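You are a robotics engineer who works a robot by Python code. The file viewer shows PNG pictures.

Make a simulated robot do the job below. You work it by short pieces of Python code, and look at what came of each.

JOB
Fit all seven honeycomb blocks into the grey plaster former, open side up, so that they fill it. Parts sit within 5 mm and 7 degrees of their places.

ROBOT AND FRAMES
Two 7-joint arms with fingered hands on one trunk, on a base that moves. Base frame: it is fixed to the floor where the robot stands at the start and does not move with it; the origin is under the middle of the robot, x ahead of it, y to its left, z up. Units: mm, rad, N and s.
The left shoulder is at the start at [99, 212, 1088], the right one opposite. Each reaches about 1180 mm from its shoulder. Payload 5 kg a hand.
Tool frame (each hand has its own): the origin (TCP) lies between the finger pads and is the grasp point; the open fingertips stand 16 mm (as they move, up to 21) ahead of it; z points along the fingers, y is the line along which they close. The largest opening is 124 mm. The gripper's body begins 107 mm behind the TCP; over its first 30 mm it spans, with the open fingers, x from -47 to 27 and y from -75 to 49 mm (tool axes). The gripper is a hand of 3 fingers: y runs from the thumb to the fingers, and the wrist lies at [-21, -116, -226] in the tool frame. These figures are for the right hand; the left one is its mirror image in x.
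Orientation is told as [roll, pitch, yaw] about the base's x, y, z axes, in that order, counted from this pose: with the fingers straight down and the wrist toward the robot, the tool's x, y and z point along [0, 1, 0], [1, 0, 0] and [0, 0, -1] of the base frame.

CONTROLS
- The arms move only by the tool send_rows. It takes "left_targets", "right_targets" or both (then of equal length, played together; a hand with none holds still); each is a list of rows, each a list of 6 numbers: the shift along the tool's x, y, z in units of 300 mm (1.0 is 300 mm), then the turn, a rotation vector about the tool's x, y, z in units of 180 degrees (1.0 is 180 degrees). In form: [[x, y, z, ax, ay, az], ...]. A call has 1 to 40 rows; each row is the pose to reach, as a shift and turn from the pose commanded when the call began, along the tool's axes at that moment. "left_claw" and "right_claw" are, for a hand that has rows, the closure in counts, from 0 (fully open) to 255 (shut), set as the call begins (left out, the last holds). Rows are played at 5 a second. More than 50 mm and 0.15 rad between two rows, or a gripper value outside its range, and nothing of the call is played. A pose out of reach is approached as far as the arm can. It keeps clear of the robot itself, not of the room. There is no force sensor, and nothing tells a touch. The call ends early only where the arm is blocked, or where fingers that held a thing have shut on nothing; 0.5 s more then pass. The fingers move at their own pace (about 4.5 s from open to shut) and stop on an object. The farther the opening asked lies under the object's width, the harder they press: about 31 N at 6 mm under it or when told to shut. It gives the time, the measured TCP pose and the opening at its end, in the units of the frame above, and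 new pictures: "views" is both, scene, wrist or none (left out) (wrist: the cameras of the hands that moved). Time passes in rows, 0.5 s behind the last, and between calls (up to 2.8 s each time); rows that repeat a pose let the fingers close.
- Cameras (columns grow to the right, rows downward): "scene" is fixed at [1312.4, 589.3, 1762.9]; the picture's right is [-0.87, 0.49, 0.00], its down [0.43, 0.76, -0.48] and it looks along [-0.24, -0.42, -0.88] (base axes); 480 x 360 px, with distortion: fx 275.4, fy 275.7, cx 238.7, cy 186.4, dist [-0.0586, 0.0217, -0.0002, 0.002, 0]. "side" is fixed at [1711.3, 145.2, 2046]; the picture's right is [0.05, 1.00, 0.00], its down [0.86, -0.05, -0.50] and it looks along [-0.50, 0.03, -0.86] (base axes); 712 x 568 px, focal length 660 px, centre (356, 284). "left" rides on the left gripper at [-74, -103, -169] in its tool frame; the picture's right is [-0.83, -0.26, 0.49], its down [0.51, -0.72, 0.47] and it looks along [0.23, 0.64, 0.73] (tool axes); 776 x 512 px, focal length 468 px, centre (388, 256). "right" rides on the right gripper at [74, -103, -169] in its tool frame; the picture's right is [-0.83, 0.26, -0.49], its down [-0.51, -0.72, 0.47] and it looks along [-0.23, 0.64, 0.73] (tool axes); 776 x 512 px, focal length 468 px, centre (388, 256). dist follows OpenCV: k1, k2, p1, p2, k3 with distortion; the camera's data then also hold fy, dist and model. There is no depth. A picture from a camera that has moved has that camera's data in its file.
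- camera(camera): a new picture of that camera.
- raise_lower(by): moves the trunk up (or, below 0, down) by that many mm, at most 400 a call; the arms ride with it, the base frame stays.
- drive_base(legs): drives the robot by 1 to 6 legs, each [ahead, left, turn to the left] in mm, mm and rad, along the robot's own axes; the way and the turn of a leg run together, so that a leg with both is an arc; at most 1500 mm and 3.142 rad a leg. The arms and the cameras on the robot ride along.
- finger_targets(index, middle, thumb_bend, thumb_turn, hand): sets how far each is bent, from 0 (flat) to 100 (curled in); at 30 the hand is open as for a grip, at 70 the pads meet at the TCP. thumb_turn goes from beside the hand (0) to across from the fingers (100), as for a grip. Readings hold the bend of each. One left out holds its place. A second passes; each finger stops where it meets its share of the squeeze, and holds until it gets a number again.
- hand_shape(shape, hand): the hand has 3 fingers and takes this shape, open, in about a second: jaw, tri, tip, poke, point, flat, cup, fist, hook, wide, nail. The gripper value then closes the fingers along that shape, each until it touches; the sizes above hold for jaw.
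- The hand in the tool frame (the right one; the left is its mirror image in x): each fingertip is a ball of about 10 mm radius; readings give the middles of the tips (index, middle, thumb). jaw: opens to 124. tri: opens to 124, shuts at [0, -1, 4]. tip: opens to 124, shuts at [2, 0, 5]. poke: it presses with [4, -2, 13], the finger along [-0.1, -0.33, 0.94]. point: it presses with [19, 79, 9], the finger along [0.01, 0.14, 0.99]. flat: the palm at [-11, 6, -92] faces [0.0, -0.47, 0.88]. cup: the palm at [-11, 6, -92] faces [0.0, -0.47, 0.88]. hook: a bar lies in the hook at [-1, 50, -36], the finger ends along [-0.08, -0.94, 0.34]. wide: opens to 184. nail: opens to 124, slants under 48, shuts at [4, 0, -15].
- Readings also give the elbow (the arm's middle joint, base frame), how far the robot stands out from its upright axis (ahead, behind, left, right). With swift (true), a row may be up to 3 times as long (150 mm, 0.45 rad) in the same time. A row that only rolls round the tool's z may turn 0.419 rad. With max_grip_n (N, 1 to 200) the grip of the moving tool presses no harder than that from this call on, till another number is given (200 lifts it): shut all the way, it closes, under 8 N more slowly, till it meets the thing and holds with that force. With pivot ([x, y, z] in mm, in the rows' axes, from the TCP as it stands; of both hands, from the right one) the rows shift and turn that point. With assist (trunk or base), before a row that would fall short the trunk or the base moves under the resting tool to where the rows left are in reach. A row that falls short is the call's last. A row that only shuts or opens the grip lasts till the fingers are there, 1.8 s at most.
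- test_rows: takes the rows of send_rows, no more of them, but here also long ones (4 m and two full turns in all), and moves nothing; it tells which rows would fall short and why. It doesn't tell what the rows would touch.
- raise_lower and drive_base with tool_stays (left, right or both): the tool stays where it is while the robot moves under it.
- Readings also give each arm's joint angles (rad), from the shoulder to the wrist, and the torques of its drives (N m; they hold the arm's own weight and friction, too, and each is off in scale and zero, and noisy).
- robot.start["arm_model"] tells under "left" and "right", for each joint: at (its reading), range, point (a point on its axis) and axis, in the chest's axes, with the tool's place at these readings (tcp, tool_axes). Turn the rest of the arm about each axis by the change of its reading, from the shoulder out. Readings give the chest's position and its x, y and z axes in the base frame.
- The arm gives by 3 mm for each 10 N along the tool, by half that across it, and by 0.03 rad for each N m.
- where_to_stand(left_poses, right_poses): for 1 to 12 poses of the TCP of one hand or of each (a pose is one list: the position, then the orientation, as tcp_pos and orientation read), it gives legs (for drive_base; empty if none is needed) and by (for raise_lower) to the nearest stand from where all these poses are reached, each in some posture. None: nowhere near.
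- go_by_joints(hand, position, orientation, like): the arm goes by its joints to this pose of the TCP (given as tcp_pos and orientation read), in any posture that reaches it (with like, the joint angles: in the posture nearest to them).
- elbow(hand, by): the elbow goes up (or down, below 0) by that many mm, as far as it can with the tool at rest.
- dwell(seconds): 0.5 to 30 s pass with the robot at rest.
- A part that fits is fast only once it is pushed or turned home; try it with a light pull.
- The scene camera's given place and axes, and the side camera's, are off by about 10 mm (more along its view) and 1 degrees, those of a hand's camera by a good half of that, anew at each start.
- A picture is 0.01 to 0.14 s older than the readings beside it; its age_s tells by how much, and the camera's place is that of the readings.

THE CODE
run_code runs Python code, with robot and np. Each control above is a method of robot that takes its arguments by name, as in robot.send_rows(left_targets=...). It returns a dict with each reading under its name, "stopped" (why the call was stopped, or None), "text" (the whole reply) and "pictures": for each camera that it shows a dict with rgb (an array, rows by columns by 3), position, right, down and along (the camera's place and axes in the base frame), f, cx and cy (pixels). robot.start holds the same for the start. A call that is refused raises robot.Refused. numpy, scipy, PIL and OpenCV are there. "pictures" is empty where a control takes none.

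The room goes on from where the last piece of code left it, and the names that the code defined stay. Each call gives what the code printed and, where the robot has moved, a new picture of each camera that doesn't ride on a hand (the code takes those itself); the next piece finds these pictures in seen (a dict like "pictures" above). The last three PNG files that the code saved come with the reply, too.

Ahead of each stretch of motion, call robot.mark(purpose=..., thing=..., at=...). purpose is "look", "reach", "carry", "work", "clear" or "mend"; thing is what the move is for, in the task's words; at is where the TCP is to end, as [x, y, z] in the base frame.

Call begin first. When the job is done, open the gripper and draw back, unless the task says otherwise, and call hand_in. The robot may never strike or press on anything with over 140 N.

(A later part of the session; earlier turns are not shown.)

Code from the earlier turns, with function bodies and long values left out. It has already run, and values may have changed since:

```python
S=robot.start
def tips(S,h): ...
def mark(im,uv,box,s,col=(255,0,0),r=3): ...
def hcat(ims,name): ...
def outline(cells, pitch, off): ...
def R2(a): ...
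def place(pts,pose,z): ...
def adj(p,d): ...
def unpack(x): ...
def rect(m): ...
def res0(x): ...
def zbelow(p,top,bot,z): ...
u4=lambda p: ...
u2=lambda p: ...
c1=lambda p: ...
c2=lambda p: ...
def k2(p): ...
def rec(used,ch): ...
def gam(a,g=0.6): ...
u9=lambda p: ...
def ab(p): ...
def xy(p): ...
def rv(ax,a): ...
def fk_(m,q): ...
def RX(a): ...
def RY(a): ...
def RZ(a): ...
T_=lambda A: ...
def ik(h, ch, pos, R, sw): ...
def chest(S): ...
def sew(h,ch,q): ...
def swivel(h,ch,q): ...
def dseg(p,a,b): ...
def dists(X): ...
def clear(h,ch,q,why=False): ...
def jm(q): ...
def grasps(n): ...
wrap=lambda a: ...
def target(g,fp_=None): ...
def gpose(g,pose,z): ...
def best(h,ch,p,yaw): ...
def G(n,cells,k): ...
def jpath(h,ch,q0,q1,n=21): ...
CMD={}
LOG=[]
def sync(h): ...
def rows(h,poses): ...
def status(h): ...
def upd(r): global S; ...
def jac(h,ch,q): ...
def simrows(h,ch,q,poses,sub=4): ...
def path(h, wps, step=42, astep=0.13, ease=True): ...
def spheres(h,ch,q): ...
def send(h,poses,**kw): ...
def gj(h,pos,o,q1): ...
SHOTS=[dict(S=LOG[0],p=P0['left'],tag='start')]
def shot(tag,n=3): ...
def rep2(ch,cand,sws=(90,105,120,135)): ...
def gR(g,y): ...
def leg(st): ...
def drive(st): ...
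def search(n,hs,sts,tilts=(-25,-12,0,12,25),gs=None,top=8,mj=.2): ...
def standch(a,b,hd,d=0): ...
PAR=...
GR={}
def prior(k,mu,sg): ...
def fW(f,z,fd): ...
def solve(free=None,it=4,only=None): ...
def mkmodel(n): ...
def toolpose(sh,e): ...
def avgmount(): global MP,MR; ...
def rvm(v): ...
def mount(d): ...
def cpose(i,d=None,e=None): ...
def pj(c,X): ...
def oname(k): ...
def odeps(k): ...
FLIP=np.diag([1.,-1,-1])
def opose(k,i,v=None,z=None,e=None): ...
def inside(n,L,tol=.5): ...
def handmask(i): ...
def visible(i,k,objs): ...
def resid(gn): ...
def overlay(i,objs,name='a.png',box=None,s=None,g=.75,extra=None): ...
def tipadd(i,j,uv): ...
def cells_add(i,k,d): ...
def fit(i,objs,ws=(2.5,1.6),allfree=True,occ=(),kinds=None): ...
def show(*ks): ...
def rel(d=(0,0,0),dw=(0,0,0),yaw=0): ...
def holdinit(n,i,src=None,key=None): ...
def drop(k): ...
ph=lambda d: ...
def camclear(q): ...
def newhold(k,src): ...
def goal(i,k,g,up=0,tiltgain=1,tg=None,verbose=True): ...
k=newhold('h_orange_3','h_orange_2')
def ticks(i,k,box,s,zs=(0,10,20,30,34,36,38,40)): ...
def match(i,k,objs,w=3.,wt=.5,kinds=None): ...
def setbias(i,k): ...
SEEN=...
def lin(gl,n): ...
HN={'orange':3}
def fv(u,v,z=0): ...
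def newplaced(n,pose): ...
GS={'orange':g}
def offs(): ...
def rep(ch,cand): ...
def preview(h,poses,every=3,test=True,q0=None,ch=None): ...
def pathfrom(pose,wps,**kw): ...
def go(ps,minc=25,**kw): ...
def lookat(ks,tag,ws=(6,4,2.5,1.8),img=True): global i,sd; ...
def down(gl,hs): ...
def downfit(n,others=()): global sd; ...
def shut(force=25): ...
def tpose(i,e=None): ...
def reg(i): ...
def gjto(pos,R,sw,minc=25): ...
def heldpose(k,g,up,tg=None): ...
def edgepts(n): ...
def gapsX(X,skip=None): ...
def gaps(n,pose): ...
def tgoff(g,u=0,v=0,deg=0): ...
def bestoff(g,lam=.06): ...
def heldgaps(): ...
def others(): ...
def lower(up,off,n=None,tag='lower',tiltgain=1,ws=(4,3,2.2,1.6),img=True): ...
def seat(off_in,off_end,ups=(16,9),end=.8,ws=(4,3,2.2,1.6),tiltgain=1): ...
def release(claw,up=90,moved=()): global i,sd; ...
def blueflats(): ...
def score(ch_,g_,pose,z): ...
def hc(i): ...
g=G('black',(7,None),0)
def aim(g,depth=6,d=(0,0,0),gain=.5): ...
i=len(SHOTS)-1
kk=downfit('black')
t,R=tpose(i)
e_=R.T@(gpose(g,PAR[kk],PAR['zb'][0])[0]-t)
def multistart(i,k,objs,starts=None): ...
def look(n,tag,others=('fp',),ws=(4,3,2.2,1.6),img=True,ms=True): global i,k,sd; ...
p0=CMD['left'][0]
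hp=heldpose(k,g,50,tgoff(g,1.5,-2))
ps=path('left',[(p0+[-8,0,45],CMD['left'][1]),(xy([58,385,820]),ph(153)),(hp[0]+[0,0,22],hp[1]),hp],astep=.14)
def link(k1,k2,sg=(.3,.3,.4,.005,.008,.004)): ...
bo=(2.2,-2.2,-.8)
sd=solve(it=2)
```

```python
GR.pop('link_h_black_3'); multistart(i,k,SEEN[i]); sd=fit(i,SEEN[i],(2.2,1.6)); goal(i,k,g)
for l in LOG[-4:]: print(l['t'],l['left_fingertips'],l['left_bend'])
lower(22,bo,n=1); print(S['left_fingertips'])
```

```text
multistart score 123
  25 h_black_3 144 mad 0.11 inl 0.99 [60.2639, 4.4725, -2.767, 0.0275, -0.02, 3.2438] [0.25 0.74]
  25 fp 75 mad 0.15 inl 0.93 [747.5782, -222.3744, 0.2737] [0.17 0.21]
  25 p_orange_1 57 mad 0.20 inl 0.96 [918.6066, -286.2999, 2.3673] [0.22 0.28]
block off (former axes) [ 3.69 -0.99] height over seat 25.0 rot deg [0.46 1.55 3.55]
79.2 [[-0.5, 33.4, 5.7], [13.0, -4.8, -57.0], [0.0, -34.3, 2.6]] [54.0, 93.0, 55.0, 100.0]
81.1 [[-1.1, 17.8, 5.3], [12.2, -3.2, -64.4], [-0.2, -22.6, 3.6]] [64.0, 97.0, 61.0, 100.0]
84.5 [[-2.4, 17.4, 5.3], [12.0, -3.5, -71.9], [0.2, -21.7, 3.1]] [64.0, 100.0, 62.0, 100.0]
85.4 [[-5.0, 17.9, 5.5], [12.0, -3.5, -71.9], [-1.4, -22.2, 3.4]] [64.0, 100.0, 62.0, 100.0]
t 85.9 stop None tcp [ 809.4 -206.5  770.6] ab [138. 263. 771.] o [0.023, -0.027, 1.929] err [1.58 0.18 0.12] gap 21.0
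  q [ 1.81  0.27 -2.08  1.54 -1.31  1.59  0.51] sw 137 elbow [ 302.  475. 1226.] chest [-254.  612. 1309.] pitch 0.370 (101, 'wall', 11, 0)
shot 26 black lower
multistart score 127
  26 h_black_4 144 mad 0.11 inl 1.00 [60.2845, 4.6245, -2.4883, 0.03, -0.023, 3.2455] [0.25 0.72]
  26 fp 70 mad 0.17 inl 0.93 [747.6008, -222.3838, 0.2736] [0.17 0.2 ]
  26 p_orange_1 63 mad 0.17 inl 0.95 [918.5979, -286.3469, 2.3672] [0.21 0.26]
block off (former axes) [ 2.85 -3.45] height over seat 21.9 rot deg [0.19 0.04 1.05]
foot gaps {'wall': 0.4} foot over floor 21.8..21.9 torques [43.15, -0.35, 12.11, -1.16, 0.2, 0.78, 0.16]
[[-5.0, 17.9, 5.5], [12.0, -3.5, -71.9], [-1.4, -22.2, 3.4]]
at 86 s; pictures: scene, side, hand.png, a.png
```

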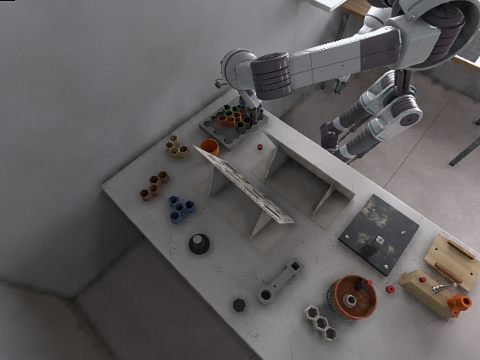

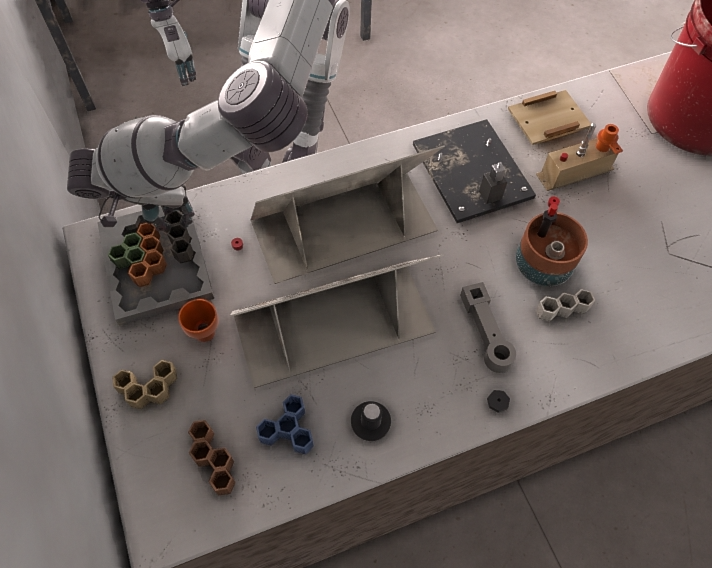

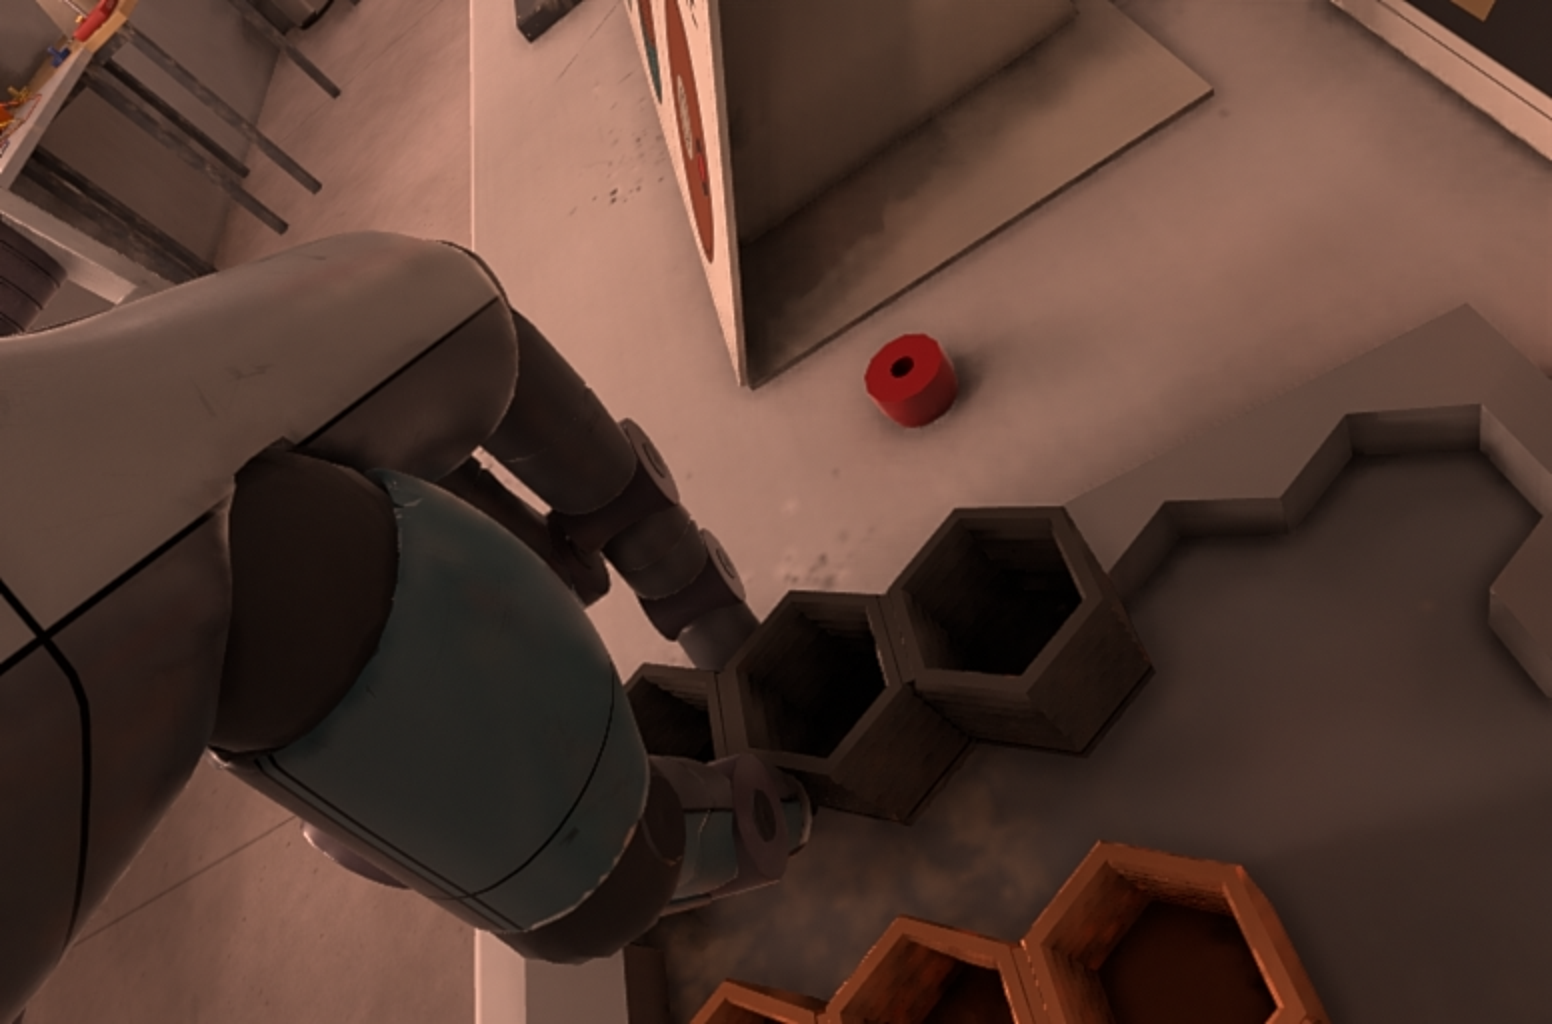

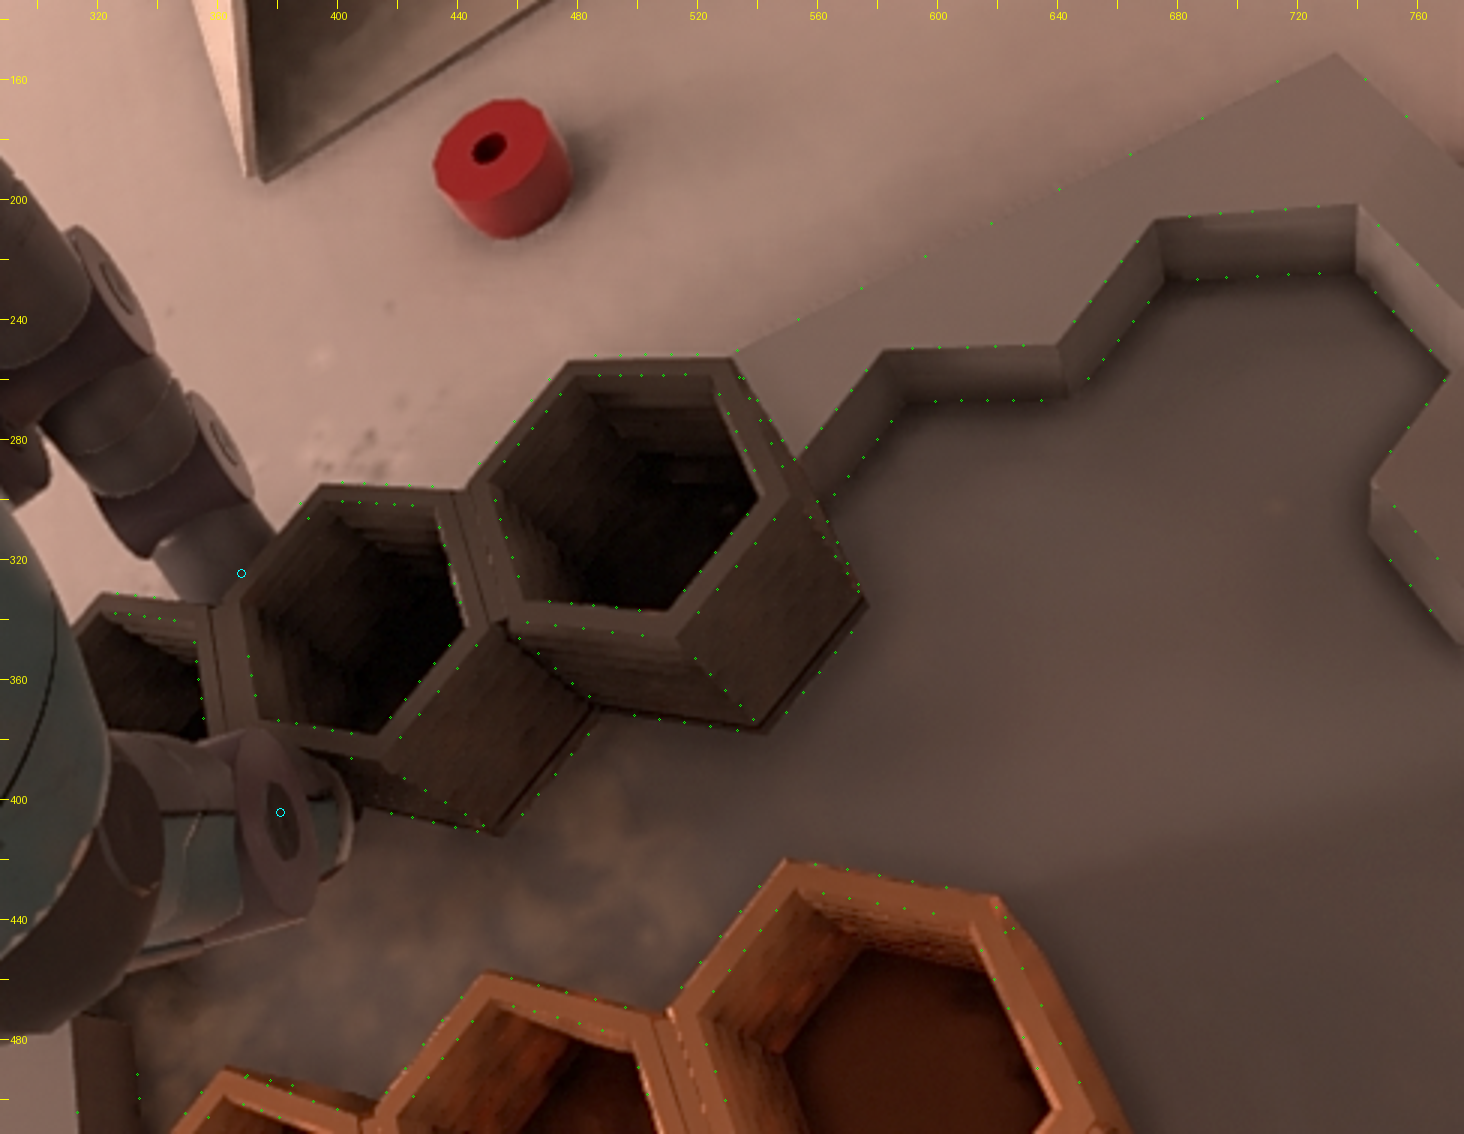

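```python
bo=(2.95,-2.9,-1.05); print(gaps('black',tgoff(g,*bo)))
go([goal(i,k,g,u,0,tgoff(g,*bo),False) for u in (21,18,15,11)],minc=12); look('black','in',others()); goal(i,k,g); heldgaps(); print(S['left_fingertips'])
```

```text
{'wall': 0.8959763724997103}
t 87.1 stop None tcp [ 808.6 -204.8  760.9] ab [138. 265. 761.] o [0.022, -0.024, 1.927] err [0.83 1.32 1.28] gap 21.0
  q [ 1.8   0.26 -2.08  1.53 -1.32  1.58  0.51] sw 136 elbow [ 301.  475. 1218.] chest [-254.  613. 1309.] pitch 0.370 (102, 'wall', 11, 0)
shot 27 black in
multistart score 118
  27 h_black_5 129 mad 0.08 inl 0.98 [60.0993, 3.8489, -1.745, 0.0229, -0.0305, 3.2308] [0.25 0.8 ]
  27 fp 66 mad 0.14 inl 0.94 [747.6074, -222.3683, 0.2736] [0.16 0.2 ]
  27 p_orange_1 64 mad 0.19 inl 0.92 [918.5747, -286.3319, 2.3672] [0.2  0.24]
block off (former axes) [ 3.16 -1.84] height over seat 10.8 rot deg [-0.22  0.41  0.3 ]
foot gaps {'wall': 0.7} foot over floor 10.1..11.4 torques [43.02, -0.98, 12.33, -1.36, 0.23, 0.86, 0.2]
[[-5.0, 17.9, 5.5], [12.0, -3.5, -71.9], [-1.8, -21.9, 2.5]]
at 87 s; pictures: scene, side, hand.png, a.png
```

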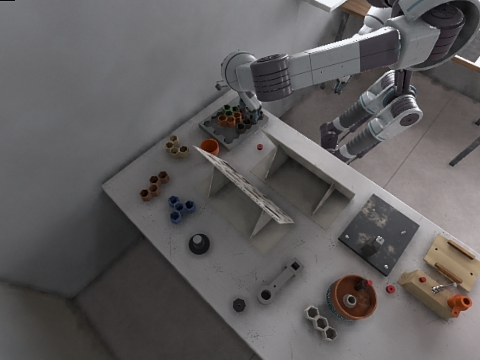

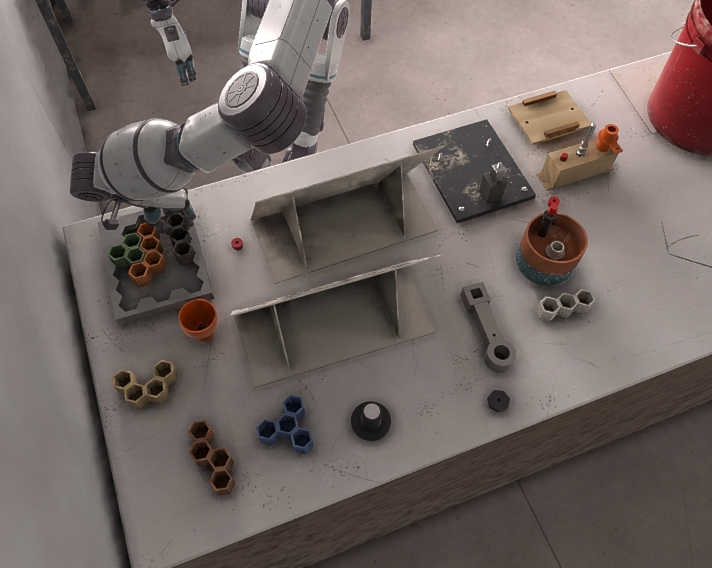

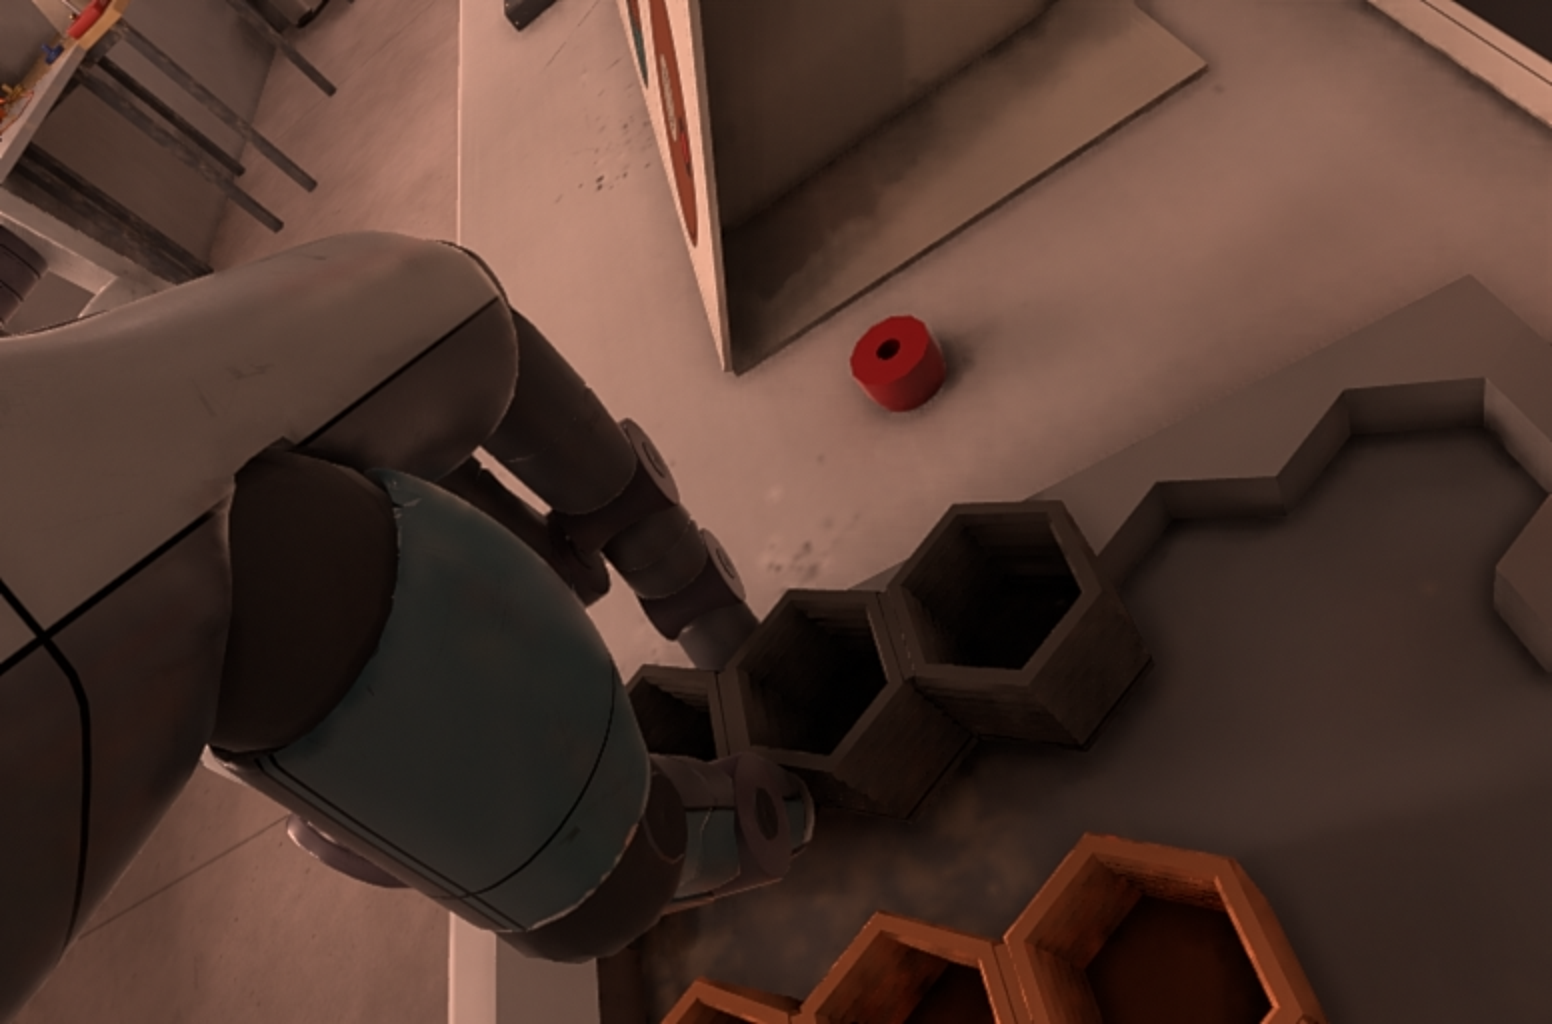

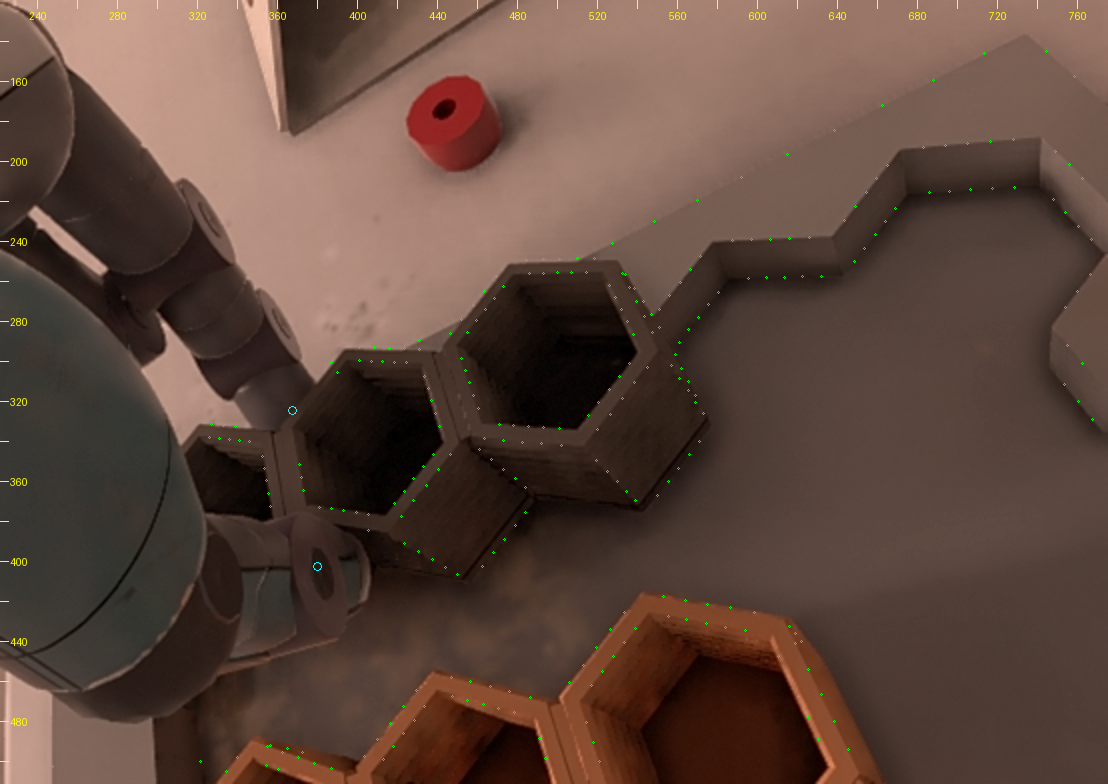

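```python
seat((.5,0,0),(-.9,.8,0),ups=(8,),end=1.2); print(S['left_fingertips'])
```

```text
t 88.1 stop None tcp [ 804.9 -205.5  750.4] ab [134. 265. 750.] o [0.036, -0.026, 1.932] err [ 1.64 -0.87  0.32] gap 20.9
  q [ 1.78  0.26 -2.08  1.52 -1.32  1.57  0.5 ] sw 136 elbow [ 300.  477. 1210.] chest [-254.  613. 1309.] pitch 0.370 (102, 'board1', 7, 0)
shot 28 black seat
multistart score 99
  28 h_black_6 108 mad 0.08 inl 1.00 [59.4569, 3.7236, -1.133, 0.027, -0.0428, 3.2301] [0.32 0.85]
  28 fp 56 mad 0.08 inl 0.96 [747.5806, -222.3945, 0.2737] [0.16 0.2 ]
  28 p_orange_1 64 mad 0.20 inl 0.97 [918.5591, -286.3351, 2.3674] [0.2  0.23]
block off (former axes) [-0.01 -0.71] height over seat 1.2 rot deg [-0.06  0.42 -0.04]
foot gaps {'wall': 0.5} foot over floor 0.6..1.8 torques [41.27, -1.08, 11.98, -0.41, 0.69, 0.43, 0.19]
[[-5.0, 17.9, 5.5], [12.0, -3.5, -71.9], [-1.8, -21.9, 2.5]]
at 88 s; pictures: scene, side, hand.png, a.png
```

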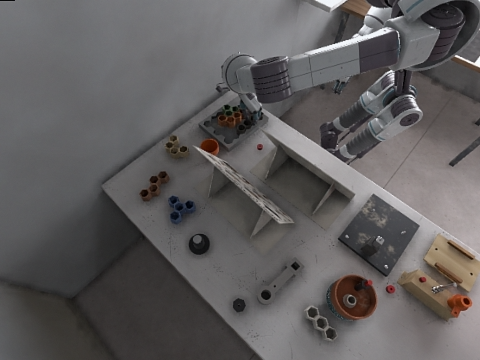

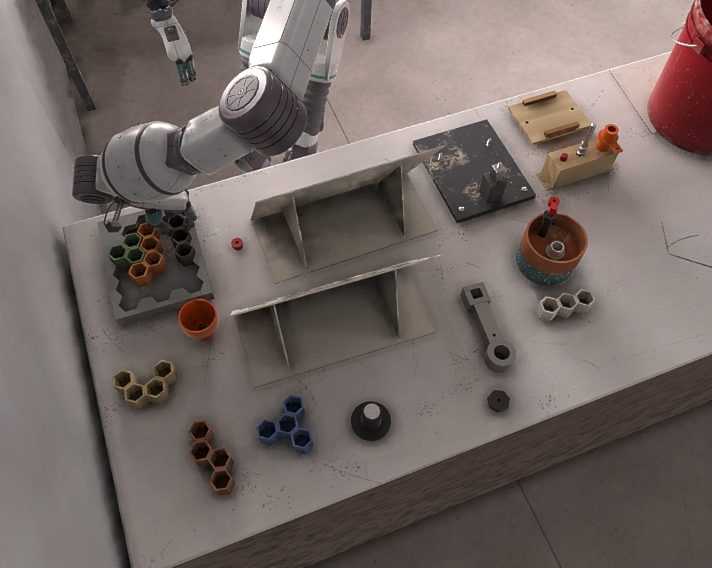

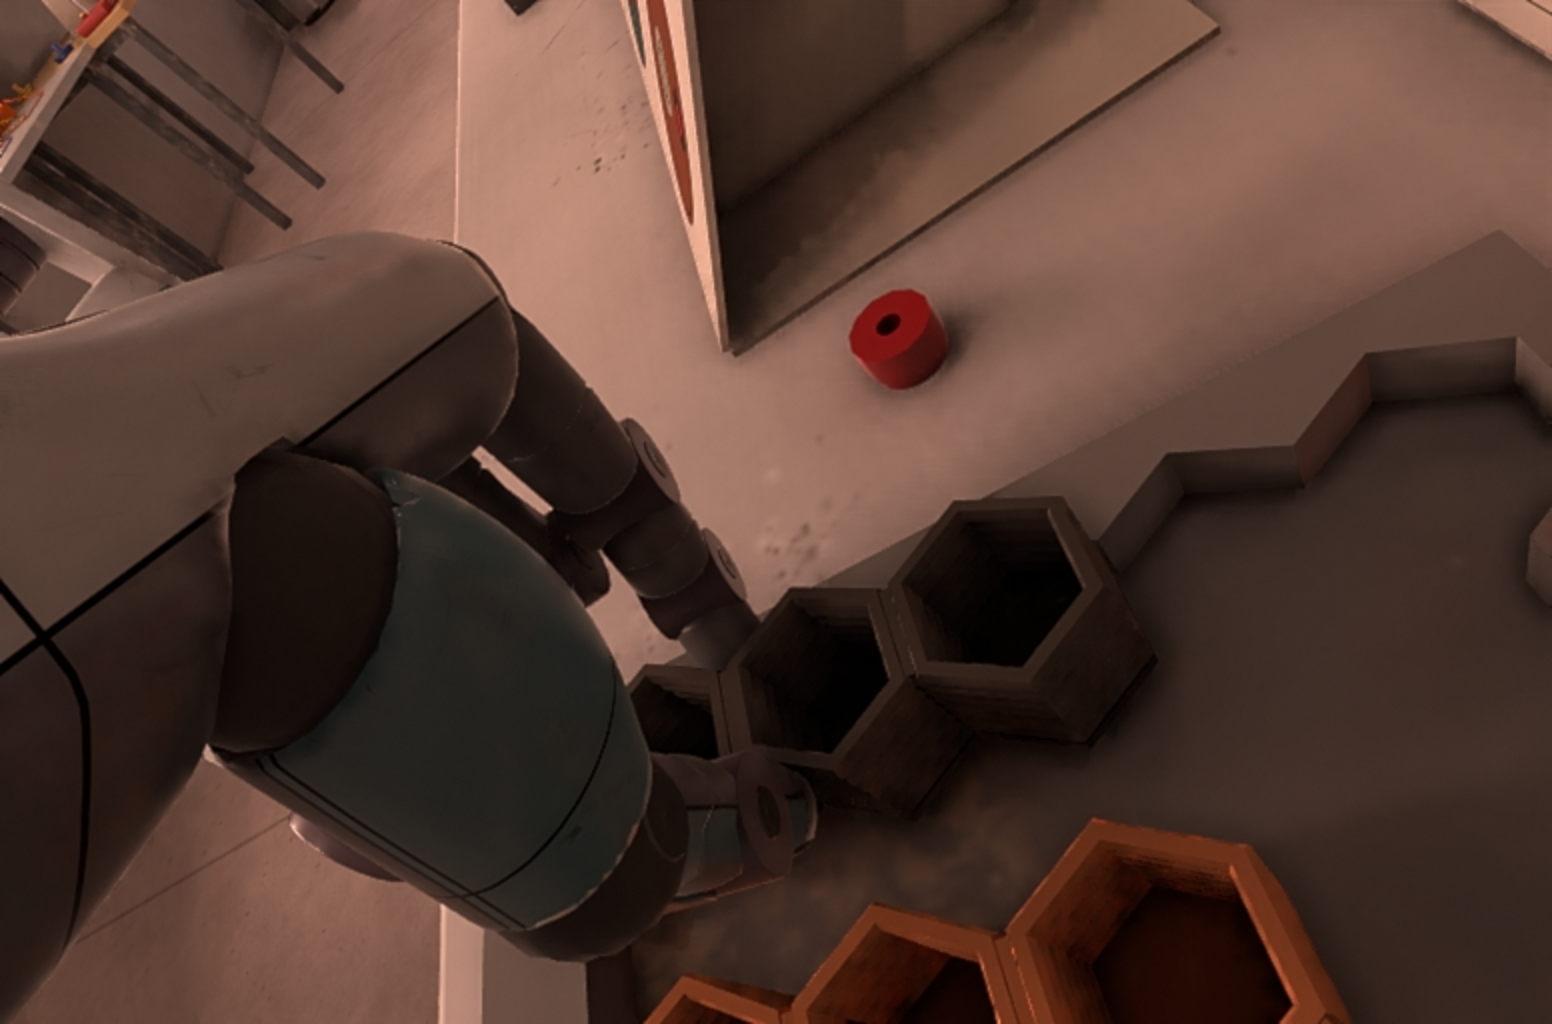

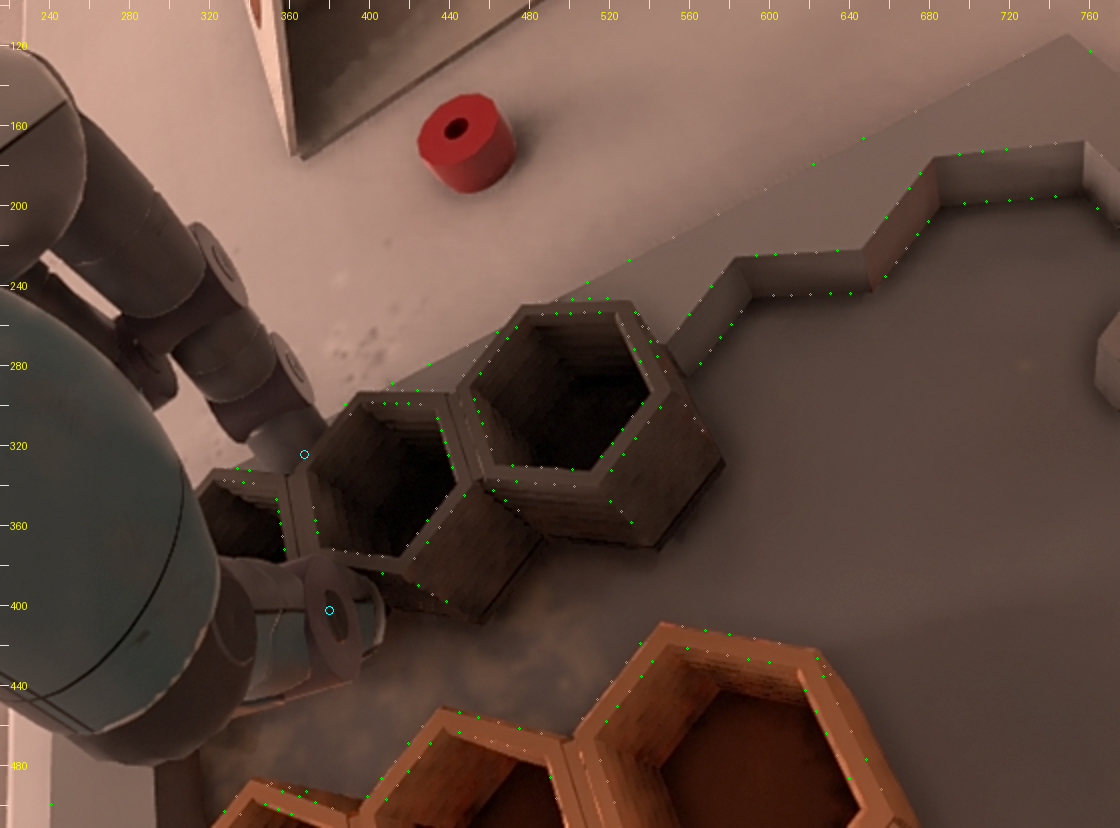

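```python
go(lin(rel(dw=fv(-.4,2.0,0)),1),minc=12); look('black','push',others(),img=False); goal(i,k,g); heldgaps()
release(168)
```

```text
t 88.5 stop None tcp [ 804.4 -205.1  750.2] ab [134. 266. 750.] o [0.035, -0.022, 1.933] err [ 2.07 -2.29  0.12] gap 20.7
  q [ 1.79  0.26 -2.08  1.52 -1.32  1.57  0.5 ] sw 136 elbow [ 299.  478. 1212.] chest [-254.  612. 1309.] pitch 0.370 (102, 'board1', 7, 0)
shot 29 black push
multistart score 100
  29 h_black_7 112 mad 0.09 inl 0.99 [59.3909, 3.3277, -1.063, 0.028, -0.0421, 3.2292] [0.3  0.85]
  29 fp 55 mad 0.08 inl 0.98 [747.5856, -222.3768, 0.2737] [0.16 0.2 ]
  29 p_orange_1 63 mad 0.22 inl 0.98 [918.5615, -286.3134, 2.3673] [0.19 0.22]
block off (former axes) [ 0.03 -0.5 ] height over seat 1.3 rot deg [ 0.13  0.46 -0.02]
foot gaps {'wall': 0.7} foot over floor 0.6..1.9 torques [40.68, -1.0, 11.09, 0.59, 1.27, 1.2, 0.28]
t 89.8 stop None tcp [ 801.6 -204.   750.2] ab [131. 268. 750.] o [0.035, -0.028, 1.935] err [-0.73 -1.19  0.12] gap 41.5
  q [ 1.78  0.26 -2.08  1.52 -1.32  1.57  0.51] sw 136 elbow [ 300.  475. 1210.] chest [-254.  613. 1309.] pitch 0.370 (101, 'board1', 7, 0)
[[-1.1, 31.3, 4.5], [13.3, -4.9, -59.1], [-0.2, -33.7, 3.3]]
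t 91.2 stop None tcp [ 803.7 -203.5  837.8] ab [134. 267. 838.] o [0.036, -0.025, 1.936] err [ 1.37 -0.69 -2.28] gap 41.8
  q [ 1.9   0.31 -2.04  1.65 -1.24  1.64  0.55] sw 138 elbow [ 320.  491. 1268.] chest [-254.  612. 1308.] pitch 0.370 (107, 'wall', 11, 0)
shot 30 black placed
  30 fp 68 mad 0.12 inl 0.99 [747.598, -222.4199, 0.2736] [0.15 0.19]
  30 p_orange_2 35 mad 0.18 inl 0.97 [918.677, -286.3007, 2.3667] [0.38 0.39]
  30 p_black_0 162 mad 0.14 inl 0.97 [747.0059, -222.4493, 0.2765] [0.31 0.51]
   orange off [0.49 1.45] deg -0.08
   green off [-0.59  0.63] deg 0.43
   black off [-0.58  0.31] deg 0.16
zp [752.88] +- [0.51]
at 91 s; pictures: scene, side, hand.png, a.png
```

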